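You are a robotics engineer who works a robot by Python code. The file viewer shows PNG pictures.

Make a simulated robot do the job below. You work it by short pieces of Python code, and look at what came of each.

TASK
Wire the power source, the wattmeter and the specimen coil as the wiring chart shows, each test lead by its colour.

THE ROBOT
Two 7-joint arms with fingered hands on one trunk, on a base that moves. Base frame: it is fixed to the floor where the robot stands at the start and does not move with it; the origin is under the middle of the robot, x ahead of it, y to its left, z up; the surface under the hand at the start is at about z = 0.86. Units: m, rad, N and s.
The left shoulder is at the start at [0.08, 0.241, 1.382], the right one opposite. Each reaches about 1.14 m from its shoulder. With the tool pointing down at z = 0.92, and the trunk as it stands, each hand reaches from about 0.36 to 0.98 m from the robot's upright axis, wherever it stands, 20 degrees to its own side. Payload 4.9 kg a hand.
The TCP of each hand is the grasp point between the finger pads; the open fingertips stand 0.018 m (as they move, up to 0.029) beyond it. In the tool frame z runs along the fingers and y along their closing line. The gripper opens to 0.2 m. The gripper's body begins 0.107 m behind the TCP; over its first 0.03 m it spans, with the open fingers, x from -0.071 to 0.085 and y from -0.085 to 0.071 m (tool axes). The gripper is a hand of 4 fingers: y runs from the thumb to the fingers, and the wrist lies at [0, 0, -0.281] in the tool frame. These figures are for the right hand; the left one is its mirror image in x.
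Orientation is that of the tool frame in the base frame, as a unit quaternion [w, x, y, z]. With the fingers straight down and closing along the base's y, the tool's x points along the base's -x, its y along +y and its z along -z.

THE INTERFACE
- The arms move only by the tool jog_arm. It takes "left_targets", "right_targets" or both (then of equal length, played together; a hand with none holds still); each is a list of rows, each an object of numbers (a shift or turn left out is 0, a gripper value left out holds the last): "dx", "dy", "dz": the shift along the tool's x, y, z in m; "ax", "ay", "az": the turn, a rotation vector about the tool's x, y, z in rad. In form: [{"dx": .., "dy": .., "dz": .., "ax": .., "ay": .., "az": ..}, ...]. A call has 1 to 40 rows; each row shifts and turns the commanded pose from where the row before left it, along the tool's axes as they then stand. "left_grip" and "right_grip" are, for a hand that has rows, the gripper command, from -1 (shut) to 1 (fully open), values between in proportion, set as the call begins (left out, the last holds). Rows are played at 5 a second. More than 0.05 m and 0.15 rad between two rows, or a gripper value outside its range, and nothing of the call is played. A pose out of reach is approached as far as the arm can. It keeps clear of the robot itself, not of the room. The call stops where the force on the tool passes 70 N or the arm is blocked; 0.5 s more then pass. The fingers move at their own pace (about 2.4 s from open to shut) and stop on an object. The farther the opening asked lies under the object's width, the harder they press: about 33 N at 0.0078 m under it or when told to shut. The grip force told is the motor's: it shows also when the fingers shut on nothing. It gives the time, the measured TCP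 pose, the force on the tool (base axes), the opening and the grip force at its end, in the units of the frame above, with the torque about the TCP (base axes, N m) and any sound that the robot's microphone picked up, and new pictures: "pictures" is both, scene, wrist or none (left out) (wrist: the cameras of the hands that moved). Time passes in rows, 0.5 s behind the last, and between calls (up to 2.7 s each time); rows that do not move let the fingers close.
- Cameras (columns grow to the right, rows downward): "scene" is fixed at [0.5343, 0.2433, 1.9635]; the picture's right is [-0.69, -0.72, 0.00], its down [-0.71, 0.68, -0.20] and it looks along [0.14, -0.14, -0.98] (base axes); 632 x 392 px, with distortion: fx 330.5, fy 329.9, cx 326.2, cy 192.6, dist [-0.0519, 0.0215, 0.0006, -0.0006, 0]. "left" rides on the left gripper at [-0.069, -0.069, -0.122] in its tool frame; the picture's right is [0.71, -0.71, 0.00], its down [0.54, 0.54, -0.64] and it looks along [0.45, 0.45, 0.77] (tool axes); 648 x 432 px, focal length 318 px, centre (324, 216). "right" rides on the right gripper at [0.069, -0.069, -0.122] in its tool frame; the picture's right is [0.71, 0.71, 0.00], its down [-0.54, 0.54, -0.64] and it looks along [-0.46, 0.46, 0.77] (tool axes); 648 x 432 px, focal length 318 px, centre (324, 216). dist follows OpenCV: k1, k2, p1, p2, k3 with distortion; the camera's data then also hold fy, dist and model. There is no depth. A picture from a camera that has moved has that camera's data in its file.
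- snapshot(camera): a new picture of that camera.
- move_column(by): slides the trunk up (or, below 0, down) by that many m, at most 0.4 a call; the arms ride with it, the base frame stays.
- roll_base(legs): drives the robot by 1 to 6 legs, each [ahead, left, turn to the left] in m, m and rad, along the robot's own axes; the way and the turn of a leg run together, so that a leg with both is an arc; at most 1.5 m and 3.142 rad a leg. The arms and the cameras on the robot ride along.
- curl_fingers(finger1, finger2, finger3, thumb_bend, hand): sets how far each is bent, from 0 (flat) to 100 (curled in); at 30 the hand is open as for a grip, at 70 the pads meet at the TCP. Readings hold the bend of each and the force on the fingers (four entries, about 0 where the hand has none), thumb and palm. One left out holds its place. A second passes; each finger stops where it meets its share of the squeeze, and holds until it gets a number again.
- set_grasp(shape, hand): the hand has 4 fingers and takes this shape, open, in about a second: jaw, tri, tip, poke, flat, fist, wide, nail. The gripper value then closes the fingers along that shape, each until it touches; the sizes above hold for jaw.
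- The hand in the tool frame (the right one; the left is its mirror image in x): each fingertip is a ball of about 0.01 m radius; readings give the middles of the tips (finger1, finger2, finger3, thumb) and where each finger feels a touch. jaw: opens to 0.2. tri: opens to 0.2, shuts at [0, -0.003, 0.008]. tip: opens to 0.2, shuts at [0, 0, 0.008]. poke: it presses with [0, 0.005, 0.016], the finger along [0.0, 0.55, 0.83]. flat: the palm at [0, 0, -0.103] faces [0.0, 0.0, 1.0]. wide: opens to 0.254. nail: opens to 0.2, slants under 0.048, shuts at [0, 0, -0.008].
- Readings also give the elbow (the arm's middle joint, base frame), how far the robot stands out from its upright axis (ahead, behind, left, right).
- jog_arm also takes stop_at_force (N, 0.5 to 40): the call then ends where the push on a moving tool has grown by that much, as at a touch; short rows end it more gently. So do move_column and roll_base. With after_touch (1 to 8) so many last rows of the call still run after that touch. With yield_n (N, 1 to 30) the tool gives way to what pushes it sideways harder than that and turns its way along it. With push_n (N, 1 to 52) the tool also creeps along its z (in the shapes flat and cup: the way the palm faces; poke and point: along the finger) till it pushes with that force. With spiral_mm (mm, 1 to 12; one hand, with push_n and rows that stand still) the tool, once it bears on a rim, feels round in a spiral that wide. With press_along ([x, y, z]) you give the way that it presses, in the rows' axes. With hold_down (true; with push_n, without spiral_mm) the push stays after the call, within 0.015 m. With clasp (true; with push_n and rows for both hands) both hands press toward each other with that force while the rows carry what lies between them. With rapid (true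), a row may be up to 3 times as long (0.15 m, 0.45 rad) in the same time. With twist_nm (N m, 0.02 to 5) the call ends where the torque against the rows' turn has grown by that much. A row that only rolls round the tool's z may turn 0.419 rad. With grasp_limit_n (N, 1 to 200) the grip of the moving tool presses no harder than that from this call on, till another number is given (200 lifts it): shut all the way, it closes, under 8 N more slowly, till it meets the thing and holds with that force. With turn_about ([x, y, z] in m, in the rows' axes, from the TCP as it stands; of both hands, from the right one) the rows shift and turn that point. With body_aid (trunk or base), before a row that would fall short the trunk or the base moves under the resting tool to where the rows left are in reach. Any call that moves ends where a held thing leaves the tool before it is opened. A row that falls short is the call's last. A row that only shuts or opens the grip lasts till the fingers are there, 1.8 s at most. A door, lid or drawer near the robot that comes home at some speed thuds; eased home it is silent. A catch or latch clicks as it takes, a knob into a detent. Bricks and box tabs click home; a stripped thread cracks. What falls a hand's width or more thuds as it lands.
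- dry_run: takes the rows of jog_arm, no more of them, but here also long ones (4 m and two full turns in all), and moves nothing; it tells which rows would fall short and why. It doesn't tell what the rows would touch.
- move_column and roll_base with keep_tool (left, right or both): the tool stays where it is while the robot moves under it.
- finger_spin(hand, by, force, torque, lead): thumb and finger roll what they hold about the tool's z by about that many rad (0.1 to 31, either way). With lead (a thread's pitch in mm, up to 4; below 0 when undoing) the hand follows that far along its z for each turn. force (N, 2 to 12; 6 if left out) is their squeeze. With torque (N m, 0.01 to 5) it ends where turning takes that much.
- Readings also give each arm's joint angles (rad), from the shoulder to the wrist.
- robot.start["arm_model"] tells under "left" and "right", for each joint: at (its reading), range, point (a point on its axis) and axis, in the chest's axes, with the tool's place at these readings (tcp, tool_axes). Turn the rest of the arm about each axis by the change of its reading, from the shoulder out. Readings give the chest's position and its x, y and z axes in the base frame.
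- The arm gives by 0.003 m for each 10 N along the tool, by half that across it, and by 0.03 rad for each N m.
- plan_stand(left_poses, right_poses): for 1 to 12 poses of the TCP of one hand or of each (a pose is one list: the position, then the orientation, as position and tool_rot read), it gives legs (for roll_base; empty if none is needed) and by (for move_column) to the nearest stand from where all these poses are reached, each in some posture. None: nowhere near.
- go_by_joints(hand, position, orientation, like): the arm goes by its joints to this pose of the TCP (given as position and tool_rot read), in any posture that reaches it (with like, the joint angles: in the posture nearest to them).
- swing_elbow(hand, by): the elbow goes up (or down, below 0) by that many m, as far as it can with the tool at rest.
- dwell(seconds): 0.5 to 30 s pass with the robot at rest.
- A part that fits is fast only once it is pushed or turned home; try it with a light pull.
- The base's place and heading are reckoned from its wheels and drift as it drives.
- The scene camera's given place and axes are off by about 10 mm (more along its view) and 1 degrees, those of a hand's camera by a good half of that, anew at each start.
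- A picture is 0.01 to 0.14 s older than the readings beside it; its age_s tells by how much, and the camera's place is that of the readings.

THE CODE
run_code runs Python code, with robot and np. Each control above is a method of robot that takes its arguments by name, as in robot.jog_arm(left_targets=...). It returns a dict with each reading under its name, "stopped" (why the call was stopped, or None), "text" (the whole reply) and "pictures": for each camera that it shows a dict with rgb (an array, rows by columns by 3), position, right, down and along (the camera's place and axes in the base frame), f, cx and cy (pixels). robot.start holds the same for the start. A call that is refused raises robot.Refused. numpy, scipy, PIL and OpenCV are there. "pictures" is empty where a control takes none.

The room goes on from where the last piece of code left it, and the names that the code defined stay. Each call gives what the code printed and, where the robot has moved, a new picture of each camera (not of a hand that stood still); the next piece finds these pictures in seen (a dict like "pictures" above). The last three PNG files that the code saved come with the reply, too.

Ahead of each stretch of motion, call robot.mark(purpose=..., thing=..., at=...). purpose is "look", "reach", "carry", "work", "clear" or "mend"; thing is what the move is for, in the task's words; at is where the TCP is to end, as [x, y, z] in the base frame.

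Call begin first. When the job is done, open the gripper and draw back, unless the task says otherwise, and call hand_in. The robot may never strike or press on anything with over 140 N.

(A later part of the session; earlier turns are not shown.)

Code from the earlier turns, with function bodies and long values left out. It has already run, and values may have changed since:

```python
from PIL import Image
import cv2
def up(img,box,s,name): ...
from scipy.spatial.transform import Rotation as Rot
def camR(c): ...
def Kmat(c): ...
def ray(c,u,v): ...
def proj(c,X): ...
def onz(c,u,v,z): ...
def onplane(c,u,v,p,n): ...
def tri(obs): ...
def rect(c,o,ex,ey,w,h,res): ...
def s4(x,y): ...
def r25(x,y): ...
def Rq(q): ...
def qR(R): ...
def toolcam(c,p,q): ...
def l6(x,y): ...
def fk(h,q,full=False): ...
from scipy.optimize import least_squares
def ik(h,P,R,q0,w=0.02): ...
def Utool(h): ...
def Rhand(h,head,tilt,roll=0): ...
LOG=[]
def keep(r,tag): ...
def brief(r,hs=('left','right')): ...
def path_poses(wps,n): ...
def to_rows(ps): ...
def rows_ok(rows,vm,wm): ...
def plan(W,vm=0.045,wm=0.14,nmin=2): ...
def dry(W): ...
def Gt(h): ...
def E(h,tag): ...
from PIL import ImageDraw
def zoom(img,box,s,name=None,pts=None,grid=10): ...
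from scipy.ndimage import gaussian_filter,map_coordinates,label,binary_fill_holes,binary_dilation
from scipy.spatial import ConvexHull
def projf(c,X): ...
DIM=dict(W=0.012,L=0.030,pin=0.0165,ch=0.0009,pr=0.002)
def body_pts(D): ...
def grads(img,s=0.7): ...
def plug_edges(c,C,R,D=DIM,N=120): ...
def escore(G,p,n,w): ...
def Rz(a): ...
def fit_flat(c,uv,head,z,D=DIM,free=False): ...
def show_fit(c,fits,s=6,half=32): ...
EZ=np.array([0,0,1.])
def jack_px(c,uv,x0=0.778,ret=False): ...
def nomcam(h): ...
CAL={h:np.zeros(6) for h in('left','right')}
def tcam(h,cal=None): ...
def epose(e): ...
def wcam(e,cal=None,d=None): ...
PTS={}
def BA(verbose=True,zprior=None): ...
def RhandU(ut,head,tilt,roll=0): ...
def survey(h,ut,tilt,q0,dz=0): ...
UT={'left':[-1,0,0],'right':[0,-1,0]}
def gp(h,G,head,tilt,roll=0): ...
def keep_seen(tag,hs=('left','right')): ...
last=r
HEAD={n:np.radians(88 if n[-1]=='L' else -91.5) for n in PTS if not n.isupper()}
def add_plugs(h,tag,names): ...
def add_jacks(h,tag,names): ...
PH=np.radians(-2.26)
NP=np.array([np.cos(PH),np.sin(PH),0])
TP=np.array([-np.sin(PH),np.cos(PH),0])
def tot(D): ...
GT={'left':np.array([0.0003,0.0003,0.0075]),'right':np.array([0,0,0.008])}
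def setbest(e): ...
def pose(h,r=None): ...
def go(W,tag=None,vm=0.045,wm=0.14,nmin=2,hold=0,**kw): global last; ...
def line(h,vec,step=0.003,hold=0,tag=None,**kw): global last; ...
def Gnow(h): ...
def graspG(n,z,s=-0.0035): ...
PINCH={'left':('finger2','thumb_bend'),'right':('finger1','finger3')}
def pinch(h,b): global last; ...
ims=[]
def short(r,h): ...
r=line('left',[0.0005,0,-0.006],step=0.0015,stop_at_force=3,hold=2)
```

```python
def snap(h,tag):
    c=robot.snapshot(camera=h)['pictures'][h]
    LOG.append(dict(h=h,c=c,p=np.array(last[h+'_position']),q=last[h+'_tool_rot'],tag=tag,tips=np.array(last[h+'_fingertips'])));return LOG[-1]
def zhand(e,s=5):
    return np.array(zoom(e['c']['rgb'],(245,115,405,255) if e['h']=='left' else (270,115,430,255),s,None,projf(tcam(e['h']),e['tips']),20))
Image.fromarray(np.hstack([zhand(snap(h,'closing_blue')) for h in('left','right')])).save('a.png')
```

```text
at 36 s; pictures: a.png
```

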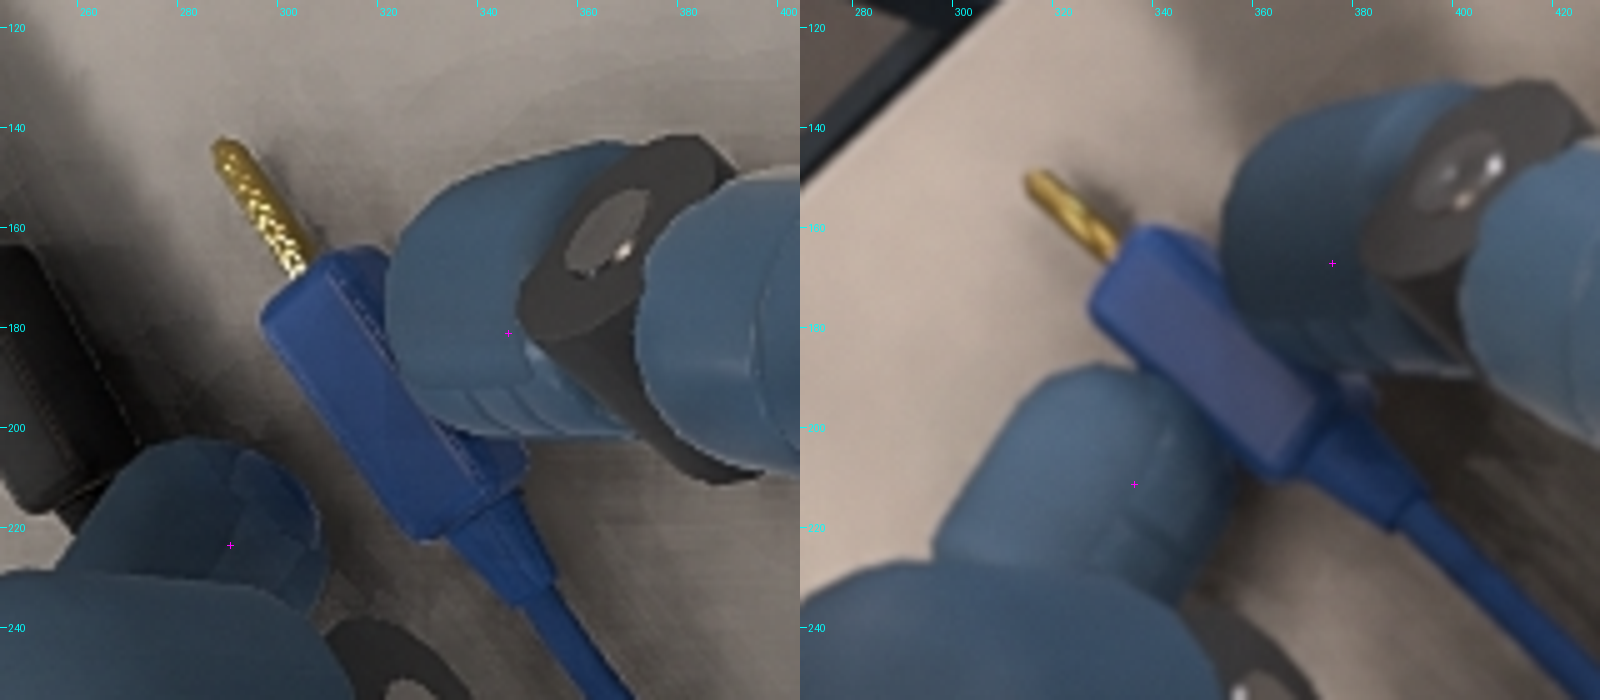

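```python
r=line('left',[0,0,0.001],hold=2); short(r,'left')
r=pinch('left',71); short(r,'left')
robot.mark(purpose="carry",thing="blue test lead",at=[0.66,-0.268,0.877])
r=line('right',[0,0,0.003],hold=2); short(r,'left'); short(r,'right')
Image.fromarray(np.hstack([zhand(snap(h,'closing_blue2')) for h in('left','right')])).save('a.png')
```

```text
left t 36.9 stop:  G [0.6666 0.3854 0.8735] F [0.7, 0.4, 0.6] [0.37, -0.28, 1.39] M [0.0, 0.0, 0.02] bend [4.0, 65.0, 100.0, 66.0] ff [0.0, 0.7, 0.1, 0.0, 0.1, 0.0] 0.2
    tips [[-0.1402, -0.0003, -0.0096], [0.0016, 0.023, 0.0065], [-0.0263, 0.0004, -0.0568], [0.0001, -0.0211, 0.007]] touch [None, [0.0079, 0.0203, 0.0179], None, None]
left t 38.0 stop:  G [0.6661 0.3829 0.8734] F [0.7, -1.3, 5.0] [0.53, -0.03, 2.65] M [-0.01, 0.05, 0.02] bend [4.0, 63.0, 100.0, 75.0] ff [0.1, 13.9, 0.1, 0.0, 9.8, 0.0] 11.8
    tips [[-0.1402, -0.0003, -0.0096], [-0.0015, 0.0251, 0.0108], [-0.0263, 0.0004, -0.0568], [-0.0002, -0.0009, 0.0016]] touch [None, [0.0012, 0.0195, 0.0145], None, [0.0012, 0.0054, 0.0073]]
left t 39.8 stop:  G [0.666  0.383  0.8734] F [1.7, -1.6, 3.9] [1.14, -0.64, 4.6] M [0.05, 0.11, -0.02] bend [4.0, 63.0, 100.0, 75.0] ff [0.1, 13.1, 0.0, 0.1, 9.6, 0.1] 11.1
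    tips [[-0.1402, -0.0003, -0.0096], [-0.0015, 0.0251, 0.0108], [-0.0263, 0.0004, -0.0568], [-0.0002, -0.0009, 0.0016]] touch [None, [0.0019, 0.02, 0.0134], None, [0.0003, 0.0056, 0.0072]]
right t 39.8 stop:  G [ 0.6596 -0.2697  0.8773] F [0.9, -1.0, 5.8] [0.11, 0.16, 0.43] M [-0.01, 0.02, -0.02] bend [67.0, 100.0, 70.0, 0.0] ff [2.5, 0.0, 5.7, 0.0, 0.0, 0.0] 5.0
    tips [[0.0168, 0.0019, 0.0103], [-0.0003, -0.0255, -0.0586], [-0.0093, -0.0029, 0.0078], [0.0001, -0.142, -0.0132]] touch [[0.0096, 0.0031, 0.0116], None, [-0.0021, -0.0001, 0.0101], None]
at 40 s; pictures: scene, right, a.png
```

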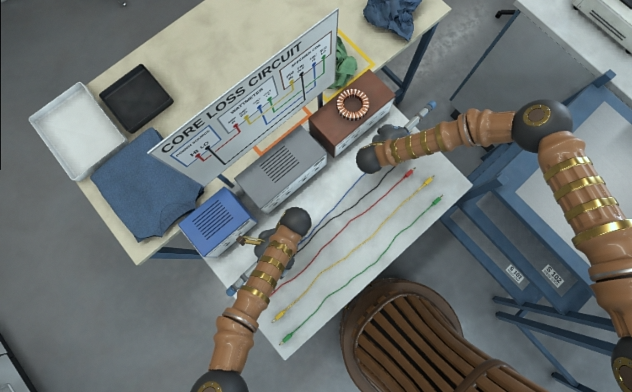

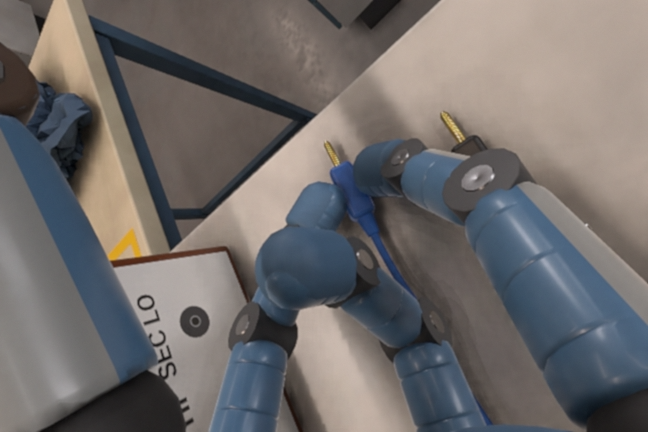

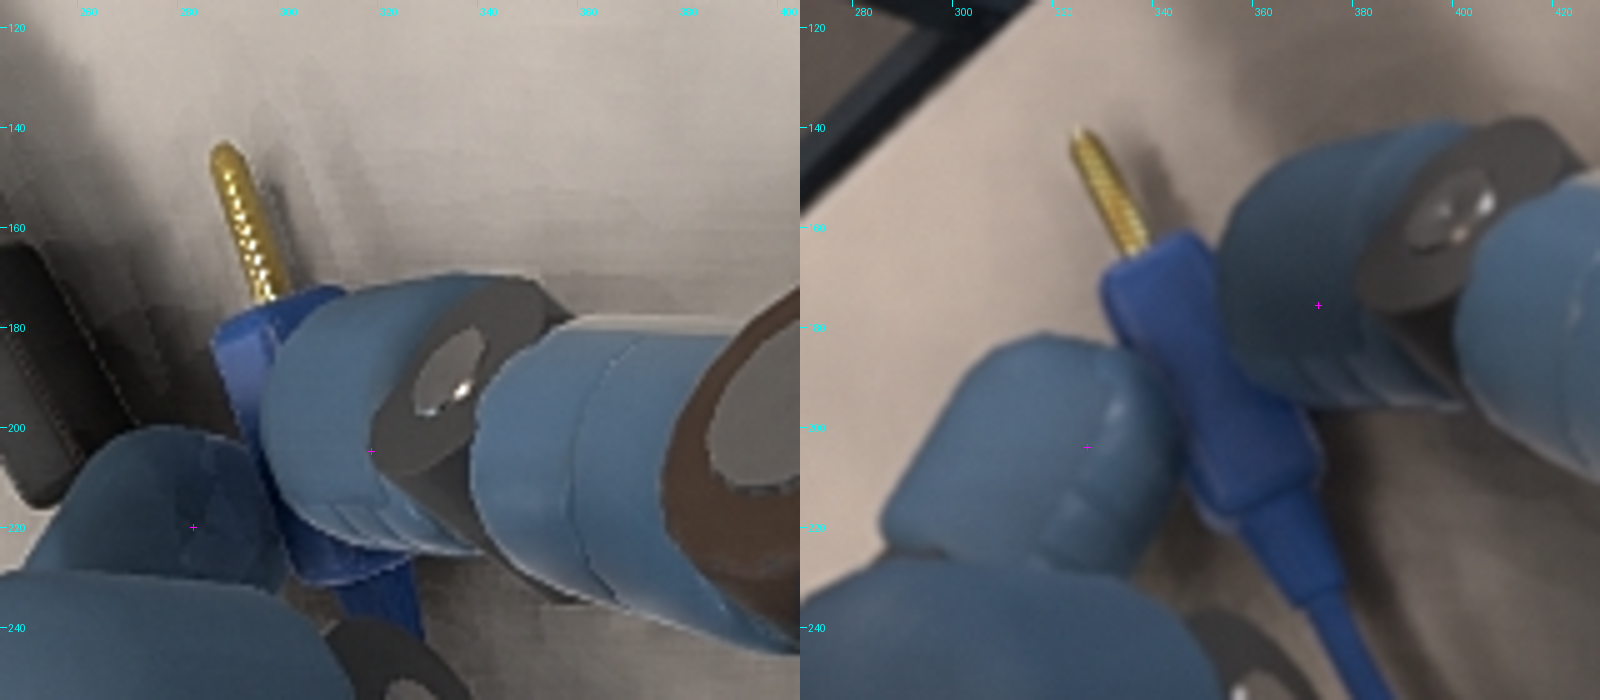

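```python
robot.mark(purpose="mend",thing="blue test lead, right plug",at=[0.659,-0.265,0.878])
r=pinch('right',65); short(r,'right')
e=snap('right','reopen_blue');c=wcam(e)
C,hd,sc=fit_flat(c,projf(c,PTS['blueR'])[0],HEAD['blueR'],PTS['blueR'][2]);print(C,np.degrees(hd),sc)
Image.fromarray(np.hstack([zhand(e)[:660],show_fit(c,[(C,Rz(hd))],s=6,half=55)[0]])).save('a.png')
```

```text
right t 41.0 stop:  G [ 0.6593 -0.27    0.8751] F [-0.5, 0.0, 0.1] [0.57, -0.46, 1.85] M [0.03, -0.03, 0.02] bend [66.0, 100.0, 65.0, 0.0] ff [0.1, 0.0, 0.0, 0.0, 0.1, 0.0] 0.0
    tips [[0.0205, -0.0001, 0.0079], [-0.0003, -0.0255, -0.0586], [-0.0219, -0.0008, 0.008], [0.0001, -0.142, -0.0132]] touch None
[ 0.6599 -0.2726  0.8649] -89.67628831708292 21.61647827352211
at 41 s; pictures: scene, a.png
```

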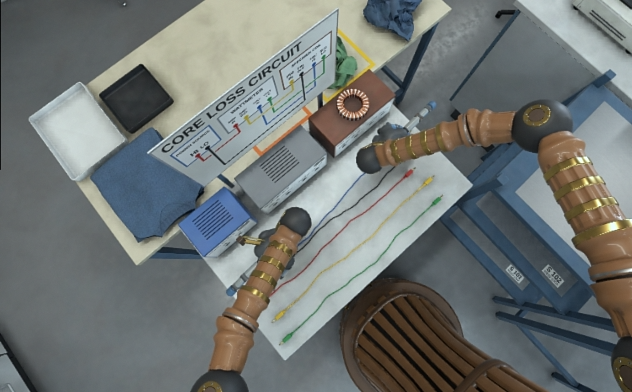

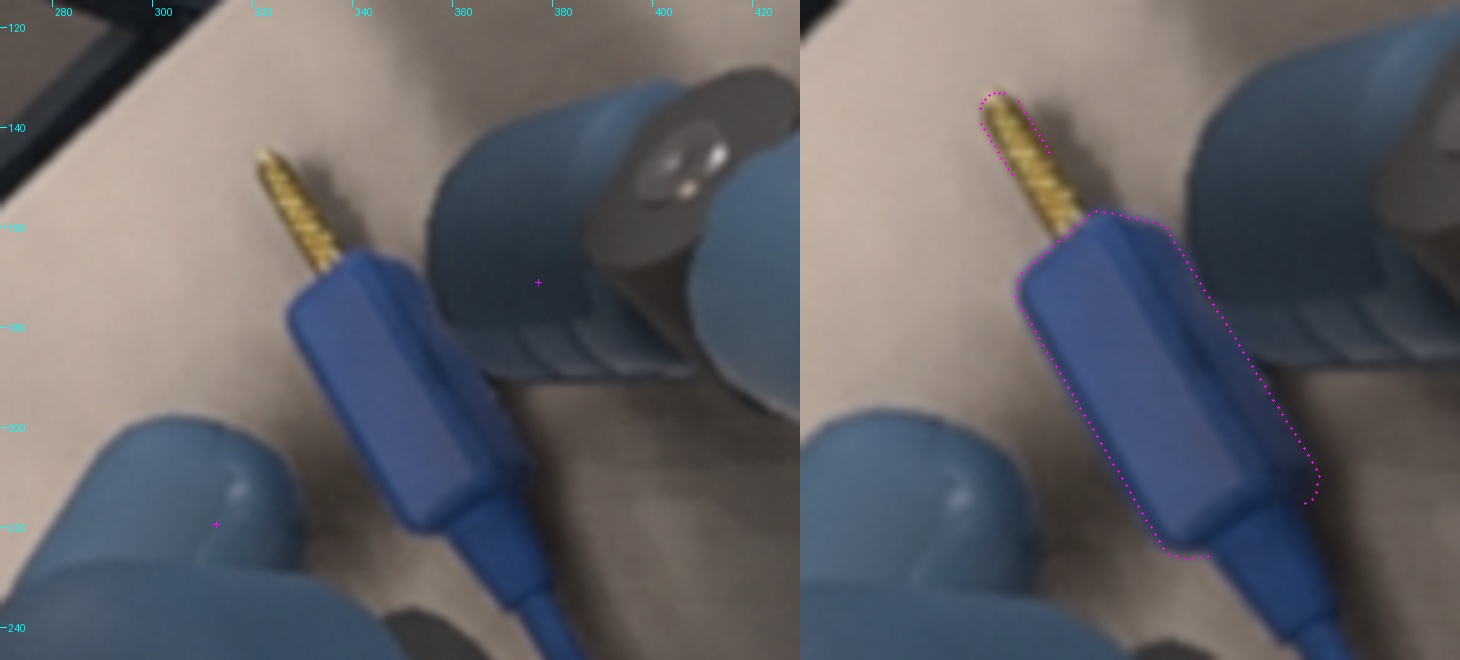

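```python
r=pinch('right',66.5); short(r,'right')
r=line('right',[0,0,-0.006],step=0.001,stop_at_force=2.5,hold=2); short(r,'right')
e1=snap('right','t2')
r=pinch('right',100); short(r,'right')
r=robot.dwell(seconds=0.6); last=r; short(r,'right')
e2=snap('right','g2')
Image.fromarray(np.hstack([zhand(e1),zhand(e2)])).save('a.png')
```

```text
right t 41.9 stop:  G [ 0.6594 -0.27    0.8752] F [0.1, 0.3, -0.2] [0.14, 0.03, 0.1] M [0.02, -0.03, -0.01] bend [66.0, 100.0, 66.0, 0.0] ff [0.0, 0.0, 0.0, 0.1, 0.1, 0.0] 0.0
    tips [[0.0205, -0.0001, 0.0079], [-0.0003, -0.0255, -0.0586], [-0.0202, -0.0008, 0.0072], [0.0001, -0.142, -0.0132]] touch None
right t 44.2 stop: stopped in row 8 (right hand): the force on the tool changed G [ 0.6599 -0.2703  0.8724] F [-0.1, 0.0, 5.1] [0.3, -0.45, 1.98] M [-0.07, 0.07, -0.03] bend [66.0, 100.0, 66.0, 0.0] ff [3.2, 0.0, 1.5, 0.0, 0.0, 0.0] 2.4
    tips [[0.0189, 0.0002, 0.0089], [-0.0003, -0.0255, -0.0586], [-0.0195, 0.0005, 0.0079], [0.0001, -0.142, -0.0132]] touch [[0.0178, 0.0055, 0.0202], None, [-0.0171, 0.0064, 0.019], None]
right t 45.5 stop:  G [ 0.6597 -0.2709  0.8725] F [-0.1, 0.1, 0.3] [0.11, 0.21, 1.3] M [0.0, 0.01, -0.01] bend [70.0, 100.0, 70.0, 0.0] ff [7.0, 0.1, 7.0, 0.0, 0.0, 0.0] 7.2
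    tips [[0.0139, 0.0005, 0.0061], [-0.0003, -0.0255, -0.0586], [-0.0138, 0.0002, 0.0049], [0.0001, -0.142, -0.0132]] touch [[0.0065, -0.0001, 0.0061], None, [-0.0062, -0.0006, 0.0053], None]
right t 46.0 stop:  G [ 0.6599 -0.2708  0.8724] F [-0.4, -0.1, -0.6] [-0.2, -0.15, 0.02] M [-0.02, -0.04, -0.01] bend [70.0, 100.0, 70.0, 0.0] ff [7.0, 0.0, 6.9, 0.0, 0.1, 0.0] 7.0
    tips [[0.0139, 0.0005, 0.0061], [-0.0003, -0.0255, -0.0586], [-0.0138, 0.0002, 0.0049], [0.0001, -0.142, -0.0132]] touch [[0.0068, -0.0003, 0.0064], None, [-0.005, -0.0002, 0.006], None]
at 46 s; pictures: scene, right, a.png
```

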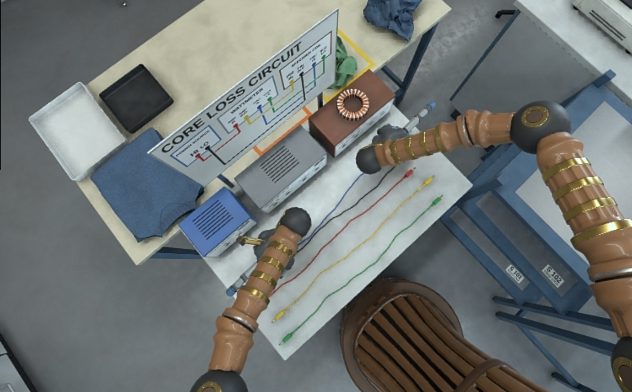

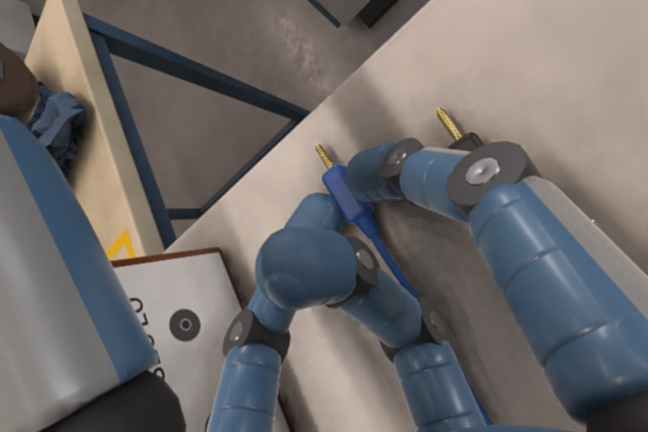

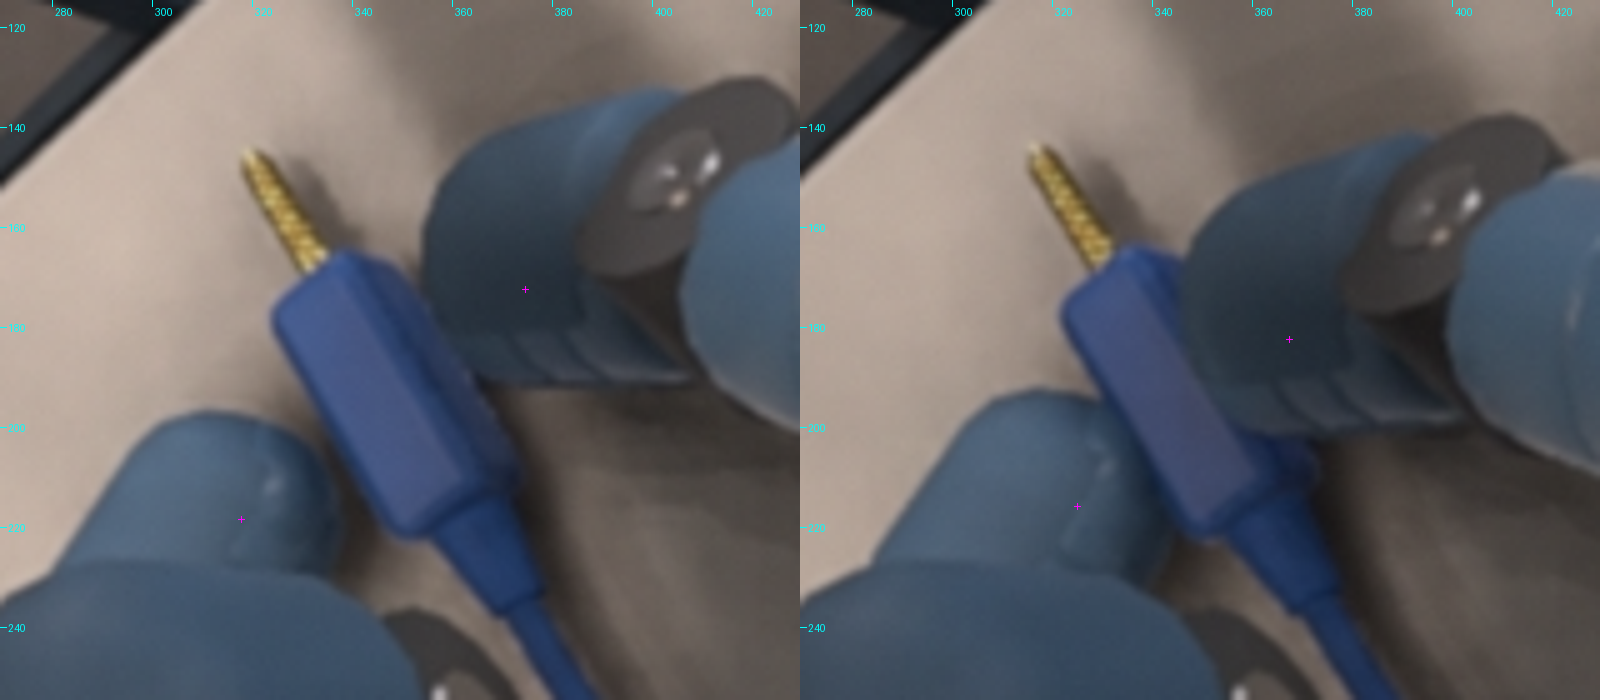

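```python
robot.mark(purpose="mend",thing="blue test lead, left plug",at=[0.667,0.38,0.88])
r=robot.curl_fingers(hand='left',thumb_bend=65.5);last=r; short(r,'left')
r=robot.curl_fingers(hand='left',finger2=66.5);last=r; short(r,'left')
e=snap('left','reopen_blue');c=wcam(e)
C,hd,sc=fit_flat(c,projf(c,PTS['blueL']+[-0.003,0,0])[0],HEAD['blueL'],PTS['blueL'][2]);print(C,np.degrees(hd),sc)
Image.fromarray(np.hstack([zhand(e)[:660],show_fit(c,[(C,Rz(hd))],s=6,half=55)[0]])).save('a.png')
```

```text
left t 47.5 stop:  G [0.6662 0.3841 0.875 ] F [1.1, -0.1, 1.3] [0.11, -0.23, 2.28] M [0.02, 0.01, -0.01] bend [4.0, 63.0, 100.0, 65.0] ff [0.1, 1.5, 0.0, 0.1, 0.0, 0.0] 1.3
    tips [[-0.1402, -0.0003, -0.0096], [-0.0006, 0.023, 0.0121], [-0.0263, 0.0004, -0.0568], [-0.0002, -0.0223, 0.007]] touch [None, [0.0042, 0.0219, 0.0231], None, None]
left t 48.8 stop:  G [0.6664 0.3842 0.8745] F [0.3, 0.1, -0.1] [-0.21, 0.15, 0.6] M [0.01, 0.01, 0.01] bend [4.0, 66.0, 100.0, 66.0] ff [0.1, 0.1, 0.1, 0.1, 0.0, 0.0] 0.1
    tips [[-0.1402, -0.0003, -0.0096], [-0.0003, 0.0198, 0.0085], [-0.0263, 0.0004, -0.0568], [-0.0004, -0.0211, 0.0082]] touch None
[0.6645 0.386  0.8648] 80.29605014603952 31.05380419083724
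at 49 s; pictures: scene, a.png
```

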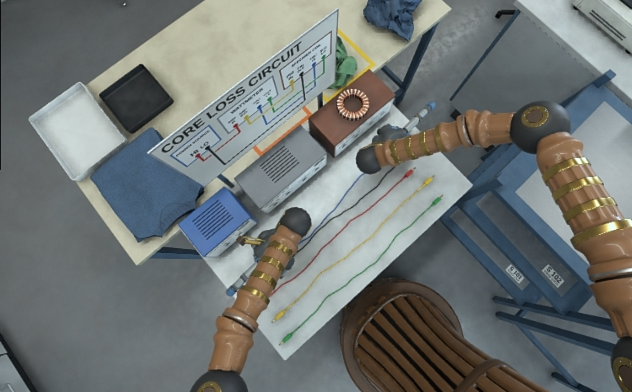

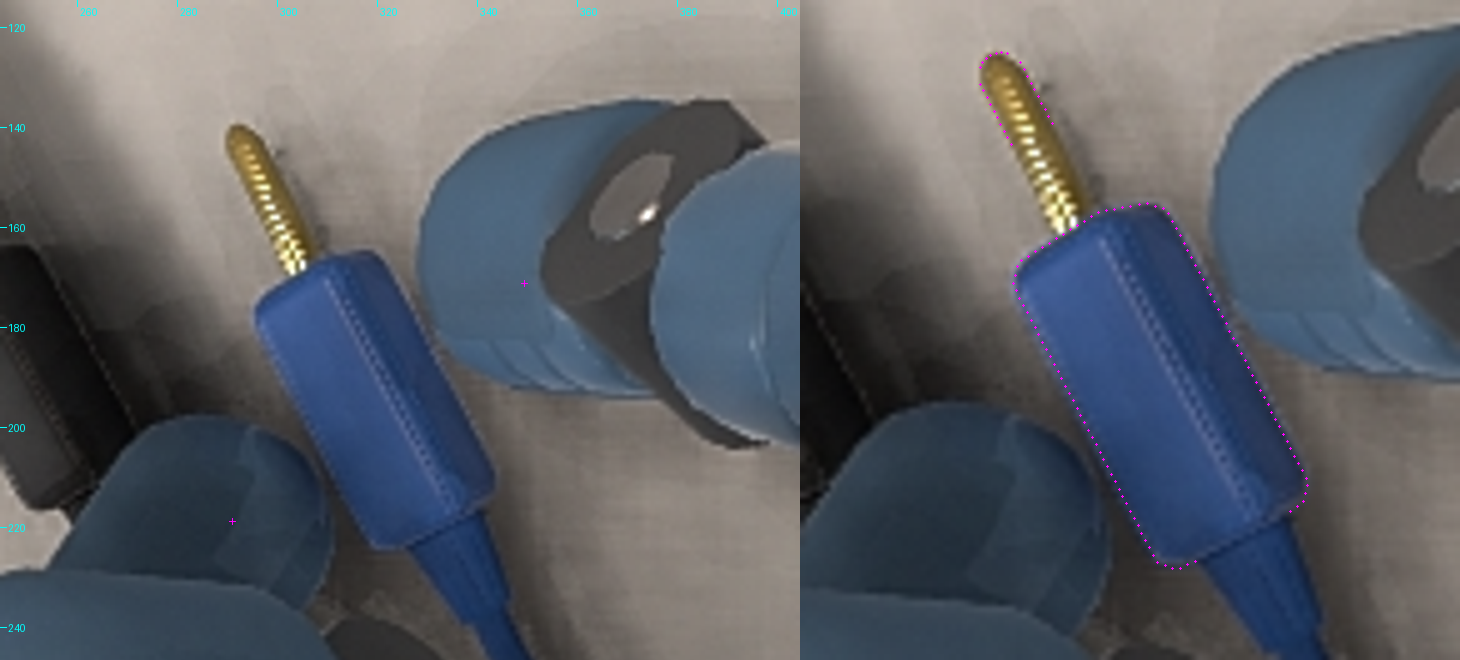

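```python
PTS['blueL2']=C;HEAD['blueL2']=hd
setbest(e)
GT['left']=np.array([0,-0.0005,0.008])
r=go({'left':[gp('left',graspG('blueL2',0.8752),np.degrees(hd),35)]},wm=0.06,hold=1); short(r,'left')
r=line('left',[0,0,-0.006],step=0.001,stop_at_force=2.5,hold=2); short(r,'left')
e1=snap('left','t2')
r=pinch('left',100); short(r,'left')
r=robot.dwell(seconds=0.5); last=r; short(r,'left')
e2=snap('left','g2')
Image.fromarray(np.hstack([zhand(e1),zhand(e2)])).save('a.png')
```

```text
left t 50.0 stop:  G [0.6656 0.383  0.8748] F [0.3, -0.1, 0.4] None M [-0.01, -0.05, 0.03] bend [4.0, 66.0, 100.0, 66.0] ff [0.0, 0.0, 0.1, 0.0, 0.0, 0.1] 0.1
    tips [[-0.1402, -0.0003, -0.0096], [-0.0003, 0.0198, 0.0085], [-0.0263, 0.0004, -0.0568], [-0.0002, -0.0198, 0.0067]] touch None
left t 51.8 stop: stopped in row 6 (left hand): the force on the tool changed  G [0.6629 0.3816 0.872 ] F [0.0, 0.4, 4.2] None M [0.02, 0.04, -0.02] bend [4.0, 66.0, 100.0, 66.0] ff [0.0, 3.9, 0.0, 0.0, 0.1, 0.1] 1.6
    tips [[-0.1402, -0.0003, -0.0096], [-0.0004, 0.0189, 0.0095], [-0.0263, 0.0004, -0.0568], [0.0001, -0.0191, 0.006]] touch [None, [0.0057, 0.0184, 0.0203], None, None]
left t 52.9 stop:  G [0.664  0.3837 0.8719] F [0.1, 0.4, 0.1] [0.45, 0.17, 1.62] M [0.02, -0.01, 0.0] bend [4.0, 71.0, 100.0, 95.0] ff [0.1, 0.0, 0.0, 0.0, 0.1, 0.0] 0.0
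    tips [[-0.1402, -0.0003, -0.0096], [0.0, 0.0123, 0.0029], [-0.0278, 0.0037, -0.0657], [-0.0004, 0.0228, -0.0292]] touch None
left t 53.4 stop:  G [0.6642 0.3837 0.8719] F [0.3, 0.2, -0.5] [0.04, -0.37, -0.18] M [0.01, -0.01, -0.01] bend [4.0, 70.0, 100.0, 95.0] ff [0.1, 0.0, 0.0, 0.1, 0.0, 0.0] 0.1
    tips [[-0.1402, -0.0003, -0.0096], [-0.0003, 0.0132, 0.0036], [-0.0278, 0.0037, -0.0657], [0.0007, 0.0238, -0.0304]] touch None
at 53 s; pictures: scene, left, a.png
```

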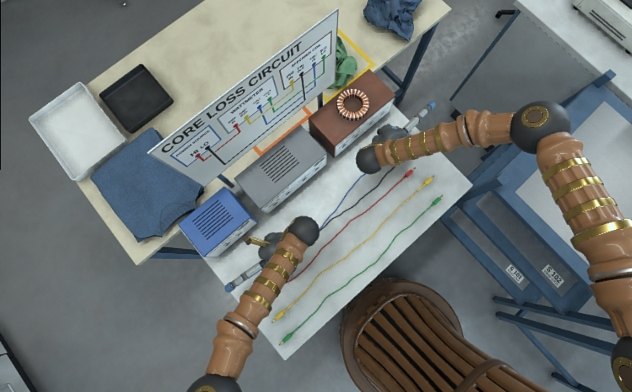

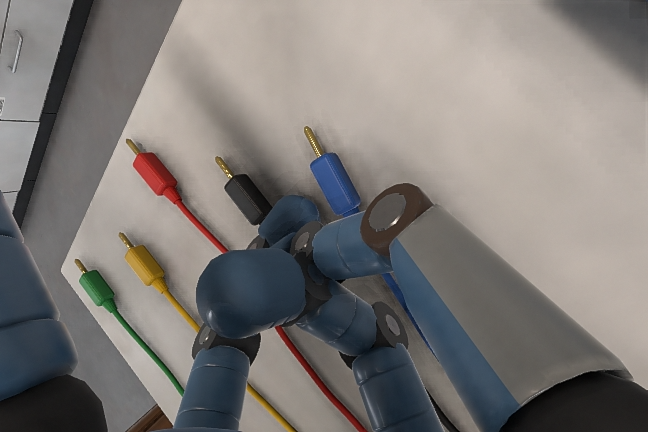

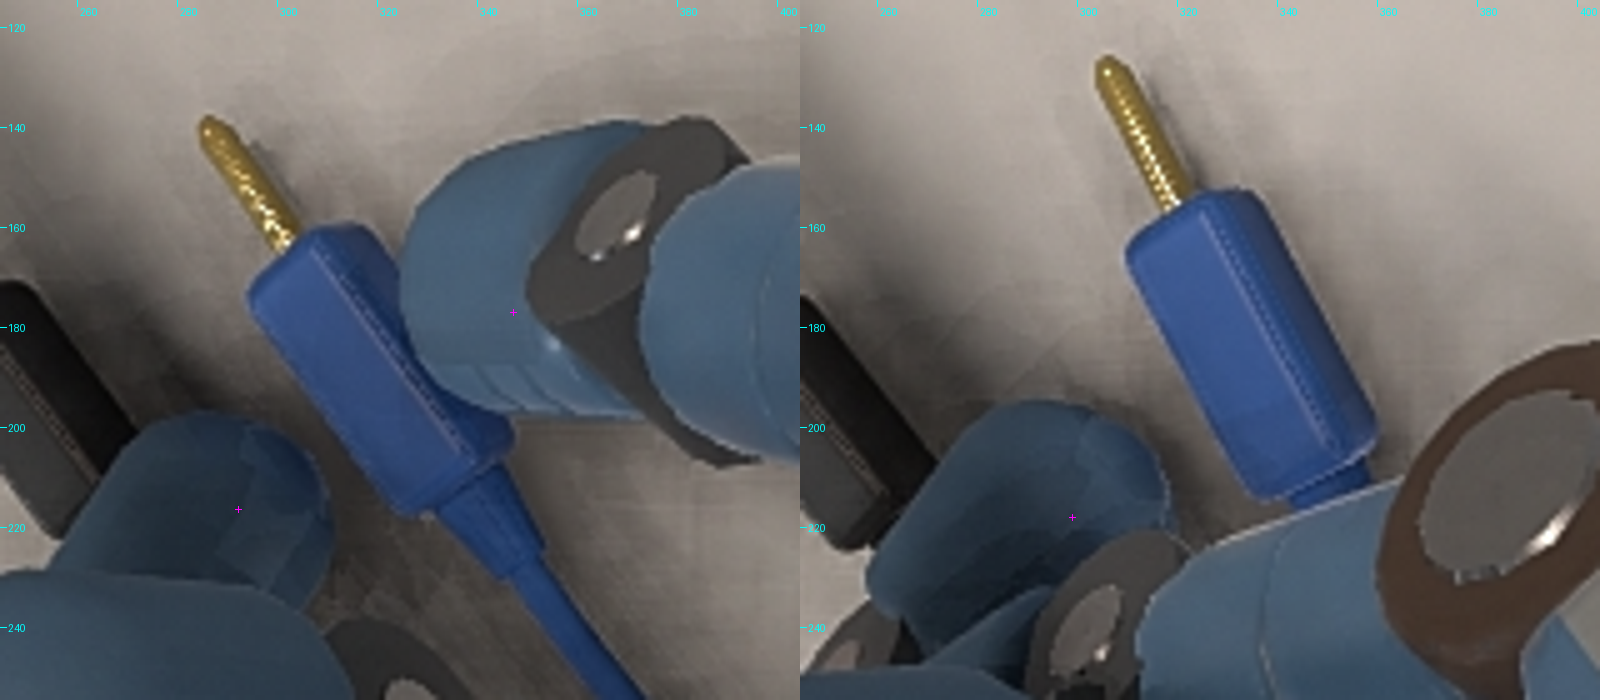

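```python
def plug_model(c,C,R,D=DIM):
    """3D contour points with image normals: body silhouette, pin, relief"""
    B=body_pts(D);X=C+B@R.T;uv=projf(c,X);hv=ConvexHull(uv).vertices;hv=np.r_[hv,hv[0]]
    pts=[];ns=[];kind=[]
    ax=projf(c,C+np.outer([-0.02,0.03],R[:,0]));d=ax[1]-ax[0];d/=np.linalg.norm(d);nn=np.array([-d[1],d[0]])
    sc=c['f']/np.dot(C-c['position'],c['along']);c0=projf(c,C)[0]
    for i,j in zip(hv[:-1],hv[1:]):
        s=uv[j]-uv[i];l=np.linalg.norm(s)
        if l<4: continue
        for t in np.arange(1.5,l-1.4,1.5)/l:
            p=uv[i]+s*t;off=abs((p-c0)@nn)/sc;fw=(p-c0)@d
            if off<(0.003 if fw>0 else 0.0055): continue
            pts.append(B[i]+(B[j]-B[i])*t);ns.append([s[1]/l,-s[0]/l]);kind.append(0)
    los=R.T@(C-c['position']);side=np.cross([1,0,0],los);side/=np.linalg.norm(side)
    if (projf(c,C+R@side*0.001)[0]-c0)@nn<0: side=-side
    for sg in(1,-1):
        for x in np.linspace(D['L']/2+0.005,D['L']/2+D['pin']-0.004,12): pts.append([x,0,0]+side*sg*0.002);ns.append(nn*sg);kind.append(1)
        for x in np.linspace(0.004,0.0095,8): pts.append([-D['L']/2-x,0,0]+side*sg*(0.0043-0.0015*x/0.011));ns.append(nn*sg);kind.append(2)
    for k in range(3): pts.append([D['L']/2+D['pin'],0,0]+side*(k-1)*0.0003);ns.append(d);kind.append(3)
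    return np.array(pts,float),np.array(ns),np.array(kind)
def search(G,p,n,rng):
    ts=np.arange(-rng,rng+.01,0.125);Q=p[:,None,:]+ts[None,:,None]*n[:,None,:]
    g=sum((map_coordinates(G[0][k],[Q[...,1],Q[...,0]],order=3,prefilter=False)*n[:,:1]+map_coordinates(G[1][k],[Q[...,1],Q[...,0]],order=3,prefilter=False)*n[:,1:])**2 for k in range(3))**.5
    i=(g*np.exp(-(ts/(1.6*rng))**2)).argmax(1);ok=(i>0)&(i<len(ts)-1)
    return p+ts[i][:,None]*n,g[np.arange(len(i)),i]*ok
OCC={'right':np.array([[344,172],[349,160],[362,148],[420,130],[420,205],[364,204],[350,198],[344,186]],np.float32)}
def fit6(c,C0,R0,sig,occ=None,x0=None,rngs=(4,3,2,1.5,1.2)):
    """x: forward, left, up (m), roll, pitch, yaw (rad) about (C0,R0); sig: priors"""
    G=grads(c['rgb'],0.6);x=np.zeros(6) if x0 is None else np.array(x0,float);sig=np.array(sig,float)
    P=lambda x:(C0+R0@x[:3],R0@Rot.from_rotvec(x[3:]).as_matrix())
    for rng in rngs:
        C,R=P(x);M,n,k=plug_model(c,C,R);p=projf(c,C+M@R.T)
        if occ is not None:
            m=np.array([cv2.pointPolygonTest(occ,(float(a),float(b)),False)<0 for a,b in p]);M,n,k,p=M[m],n[m],k[m],p[m]
        q,g=search(G,p,n,rng);w=np.clip(g/12,0,1)/0.6
        def f(x):
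            C,R=P(x);r=((projf(c,C+M@R.T)-q)*n).sum(1)*w
            return np.r_[np.sign(r)*np.sqrt(2*0.8**2*(np.sqrt(1+(r/0.8)**2)-1)),x/sig]
        s=least_squares(f,x,x_scale=[1e-3]*3+[.03]*3);x=s.x
    C,R=P(x);res=((projf(c,C+M@R.T)-q)*n).sum(1)
    return dict(x=x,C=C,R=R,sd=np.sqrt(np.diag(np.linalg.inv(s.jac.T@s.jac))),p=projf(c,C+M@R.T),q=q,rms=np.sqrt((res**2*w).sum()/w.sum()),tip=C+R[:,0]*(DIM['L']/2+DIM['pin']))
def tc(e): c=tcam(e['h']);c['rgb']=e['c']['rgb'];return c
def pfit(f): x=f['x'];print('  fwd,left,up mm',(x[:3]*1e3).round(2),'roll,pitch,yaw deg',np.degrees(x[3:]).round(1),'sd',(f['sd'][:3]*1e3).round(2),np.degrees(f['sd'][3:]).round(1),'rms',round(f['rms'],2),'tip',f['tip'])
def drawfit(e,f,extra=(),box=(290,120,410,240),s=6):
    im=zoom(e['c']['rgb'],box,s,grid=20);d=ImageDraw.Draw(im)
    for pts,col in((f['p'],'magenta'),(f['q'],'lime'),(extra,'red')):
        for a,b in pts: X,Y=(a-box[0]+.5)*s,(b-box[1]+.5)*s;d.ellipse([X-1,Y-1,X+1,Y+1],fill=col)
    return np.array(im)
def nominal(h,tilt):
    Rp=RhandU(UT[h],0,tilt).T   # plug axes in the tool frame
    return GT[h]+Rp@np.array([0.0035,0,-0.0057]),Rp
C0,R0=nominal('right',48)
ims=[]
et=E('right','t2');eg=E('right','g2')
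print('plug z at touch by world',(epose(et)[0]+epose(et)[1]@C0))
ft=fit6(tc(et),C0,R0,[.005,.005,.0001,.005,.005,.1],OCC['right']+np.float32([8,-3]));pfit(ft);ims.append(drawfit(et,ft))
ft2=fit6(tc(et),C0,R0,[.005,.005,.005,.1,.1,.1],OCC['right']+np.float32([8,-3]));pfit(ft2)
fg=fit6(tc(eg),C0,R0,[.005,.005,.005,.1,.1,.1],OCC['right']);pfit(fg)
fg=fit6(tc(eg),C0,R0,[.005,.0003,.005,.05,.03,.03],OCC['right']);pfit(fg);ims.append(drawfit(eg,fg))
Image.fromarray(np.hstack(ims)).save('a.png')
```

```text
plug z at touch by world [ 0.6594 -0.2741  0.8664]
  fwd,left,up mm [-2.37  0.05 -0.01] roll,pitch,yaw deg [-0.   0.1  0.5] sd [0.15 0.06 0.1 ] [0.3 0.3 0.2] rms 0.34 tip [-0.0003 -0.0182  0.0368]
  fwd,left,up mm [-0.93  0.78 -1.63] roll,pitch,yaw deg [-3.8  5.1  2.9] sd [0.59 0.53 1.24] [2.5 0.9 0.4] rms 0.33 tip [-0.0023 -0.0157  0.0408]
  fwd,left,up mm [ 0.99  2.58 -4.82] roll,pitch,yaw deg [10.6 -1.2  1.5] sd [1.05 0.92 2.17] [2.4 1.2 0.4] rms 0.55 tip [-0.0034 -0.0175  0.0419]
  fwd,left,up mm [-1.35  0.25  0.36] roll,pitch,yaw deg [4.8 0.2 1.7] sd [0.37 0.28 0.65] [1.6 0.9 0.3] rms 0.52 tip [-0.0012 -0.0191  0.0373]
at 53 s; pictures: a.png
```

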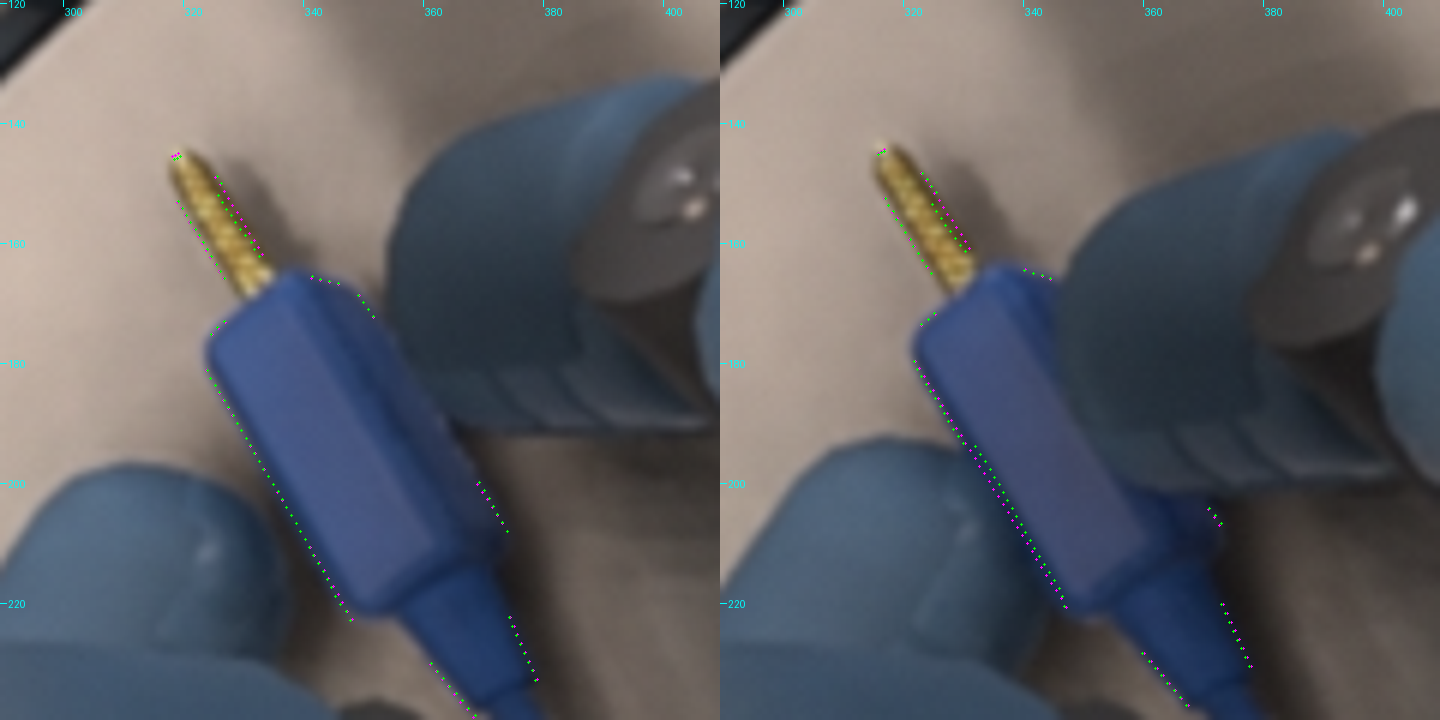

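```python
BA(verbose=False,zprior=(0.866,0.0004));print(CAL,PTS['SEC HI'],PTS['blueL'])
def pin_line(img,p0,p1,n_st=12,hw=6.5):
    """centre of the pin's yellow across the line p0-p1"""
    f=gaussian_filter(img.astype(float),(0.5,0.5,0));s=np.log(0.5*(f[...,0]+f[...,1])+25)-np.log(f[...,2]+25)
    d=(p1-p0)/np.linalg.norm(p1-p0);nn=np.array([-d[1],d[0]]);ts=np.arange(-hw,hw+.01,.25);out=[]
    for t in np.linspace(0,1,n_st):
        p=p0+(p1-p0)*t;Q=p+ts[:,None]*nn;v=map_coordinates(s,[Q[:,1],Q[:,0]],order=1)
        bg=np.linspace(v[:3].mean(),v[-3:].mean(),len(ts));a=v-bg;pk=np.percentile(a,85);a=np.clip((a/max(pk,1e-3)-0.2)/0.45,0,1)
        out.append(np.r_[p+nn*(a@ts)/max(a.sum(),1e-6),pk])
    return np.array(out),nn
def fit6(c,C0,R0,sig,occ=None,x0=None,rngs=(4,3,2,1.5,1.2),mu=None):
    G=grads(c['rgb'],0.6);mu=np.zeros(6) if mu is None else np.array(mu,float);x=mu.copy() if x0 is None else np.array(x0,float);sig=np.array(sig,float)
    P=lambda x:(C0+R0@x[:3],R0@Rot.from_rotvec(x[3:]).as_matrix())
    for rng in rngs:
        C,R=P(x);M,n,k=plug_model(c,C,R);m=k!=1;M,n,k=M[m],n[m],k[m];p=projf(c,C+M@R.T)
        if occ is not None:
            m=np.array([cv2.pointPolygonTest(occ,(float(a),float(b)),False)<0 for a,b in p]);M,n,k,p=M[m],n[m],k[m],p[m]
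        q,g=search(G,p,n,rng);w=np.clip(g/12,0,1)/0.7*np.where(k==3,0.5,1)
        Mp=np.outer(np.linspace(DIM['L']/2+0.005,DIM['L']/2+DIM['pin']-0.003,12),[1,0,0]);pp=projf(c,C+Mp@R.T)
        o,nn=pin_line(c['rgb'],pp[0],pp[-1]);M=np.vstack([M,Mp]);n=np.vstack([n,np.tile(nn,(12,1))]);q=np.vstack([q,o[:,:2]]);w=np.r_[w,np.clip(o[:,2]/0.25,0,1)/0.35]
        def f(x):
            C,R=P(x);r=((projf(c,C+M@R.T)-q)*n).sum(1)*w
            return np.r_[np.sign(r)*np.sqrt(2*0.8**2*(np.sqrt(1+(r/0.8)**2)-1)),(x-mu)/sig]
        s=least_squares(f,x,x_scale=[1e-3]*3+[.03]*3);x=s.x
    C,R=P(x);res=((projf(c,C+M@R.T)-q)*n).sum(1)
    return dict(x=x,C=C,R=R,sd=np.sqrt(np.diag(np.linalg.inv(s.jac.T@s.jac))),p=projf(c,C+M@R.T),q=q,rms=np.sqrt((res**2*w).sum()/w.sum()),tip=C+R[:,0]*(DIM['L']/2+DIM['pin']))
C0,R0=nominal('right',48)
ft=fit6(tc(et),C0,R0,[.005,.005,.0001,.005,.005,.1],OCC['right']+np.float32([8,-3]));pfit(ft)
ft2=fit6(tc(et),C0,R0,[.005,.005,.0001,.1,.1,.1],OCC['right']+np.float32([8,-3]));pfit(ft2)
fg=fit6(tc(eg),C0,R0,[.005,.0003,.001,.05,.03,.03],OCC['right']);pfit(fg)
def insert_pose(f,jack,gap,off=(0,0)):
    """tool pose that puts the held plug's tip gap in front of the jack, square to the panel"""
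    ax=f['R'][:,0];up=R0[:,2]-ax*(ax@R0[:,2]);up/=np.linalg.norm(up);Rp=np.array([ax,np.cross(up,ax),up]).T
    R=Rz(PH)@Rp.T; return PTS[jack]-NP*gap+TP*off[0]+EZ*off[1]-R@f['tip'],R
robot.mark(purpose="carry",thing="blue test lead to SEC HI",at=list(map(float,insert_pose(fg,'SEC HI',0.0)[0])))
W={'right':[gp('right',[0.662,-0.262,0.90],-84,48),gp('right',[0.69,-0.222,0.922],-40,48),insert_pose(fg,'SEC HI',0.02)]}
r=go(W,tag='front_SECHI',vm=0.025,wm=0.12,hold=1); short(r,'right')
e=E('right','front_SECHI');f=fit6(tc(e),C0,R0,[.005,.0003,.001,.05,.03,.03],OCC['right']);pfit(f)
Image.fromarray(np.hstack([drawfit(eg,fg),drawfit(e,f,projf(wcam(e),PTS['SEC HI']),box=(270,100,390,220))])).save('a.png')
```

```text
rms px 0.09 max 0.37 base [0.001  0.0004 0.0004]
{'left': array([ 0.005 ,  0.0006,  0.005 , -0.001 ,  0.0038, -0.0017]), 'right': array([-0.0095, -0.0028,  0.0046, -0.002 ,  0.0104,  0.0012])} [ 0.7688 -0.2027  0.9046] [0.6679 0.3865 0.8659]
  fwd,left,up mm [-2.62  0.15  0.  ] roll,pitch,yaw deg [-0.  0. -0.] sd [0.17 0.06 0.1 ] [0.3 0.3 0.2] rms 0.23 tip [-0.0001 -0.0181  0.0366]
  fwd,left,up mm [-2.12  0.14  0.  ] roll,pitch,yaw deg [-3.6  4.8  2.1] sd [0.22 0.06 0.1 ] [2.2 1.5 0.7] rms 0.14 tip [-0.0012 -0.0163  0.0387]
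  fwd,left,up mm [-1.71  0.29  0.44] roll,pitch,yaw deg [ 4.8 -0.3  1.3] sd [0.34 0.24 0.56] [1.7 1.3 0.5] rms 0.47 tip [-0.001  -0.0191  0.0368]
right t 57.1 stop:  G [ 0.7139 -0.2004  0.9085] F [-0.6, 0.0, -1.1] None M [0.0, -0.01, 0.03] bend [70.0, 100.0, 70.0, 0.0] ff [6.8, 0.0, 6.9, 0.1, 0.1, 0.0] 7.4
    tips [[0.0139, 0.0005, 0.0061], [-0.0003, -0.0255, -0.0586], [-0.0135, -0.0003, 0.006], [0.0001, -0.142, -0.0132]] touch [[0.0066, 0.0002, 0.006], None, [-0.0059, -0.0001, 0.0065], None]
  fwd,left,up mm [-1.5   0.32  0.6 ] roll,pitch,yaw deg [ 4.6 -1.1  0.5] sd [0.34 0.24 0.56] [1.7 1.2 0.5] rms 0.46 tip [-0.0006 -0.0197  0.0366]
at 57 s; pictures: scene, right, a.png
```

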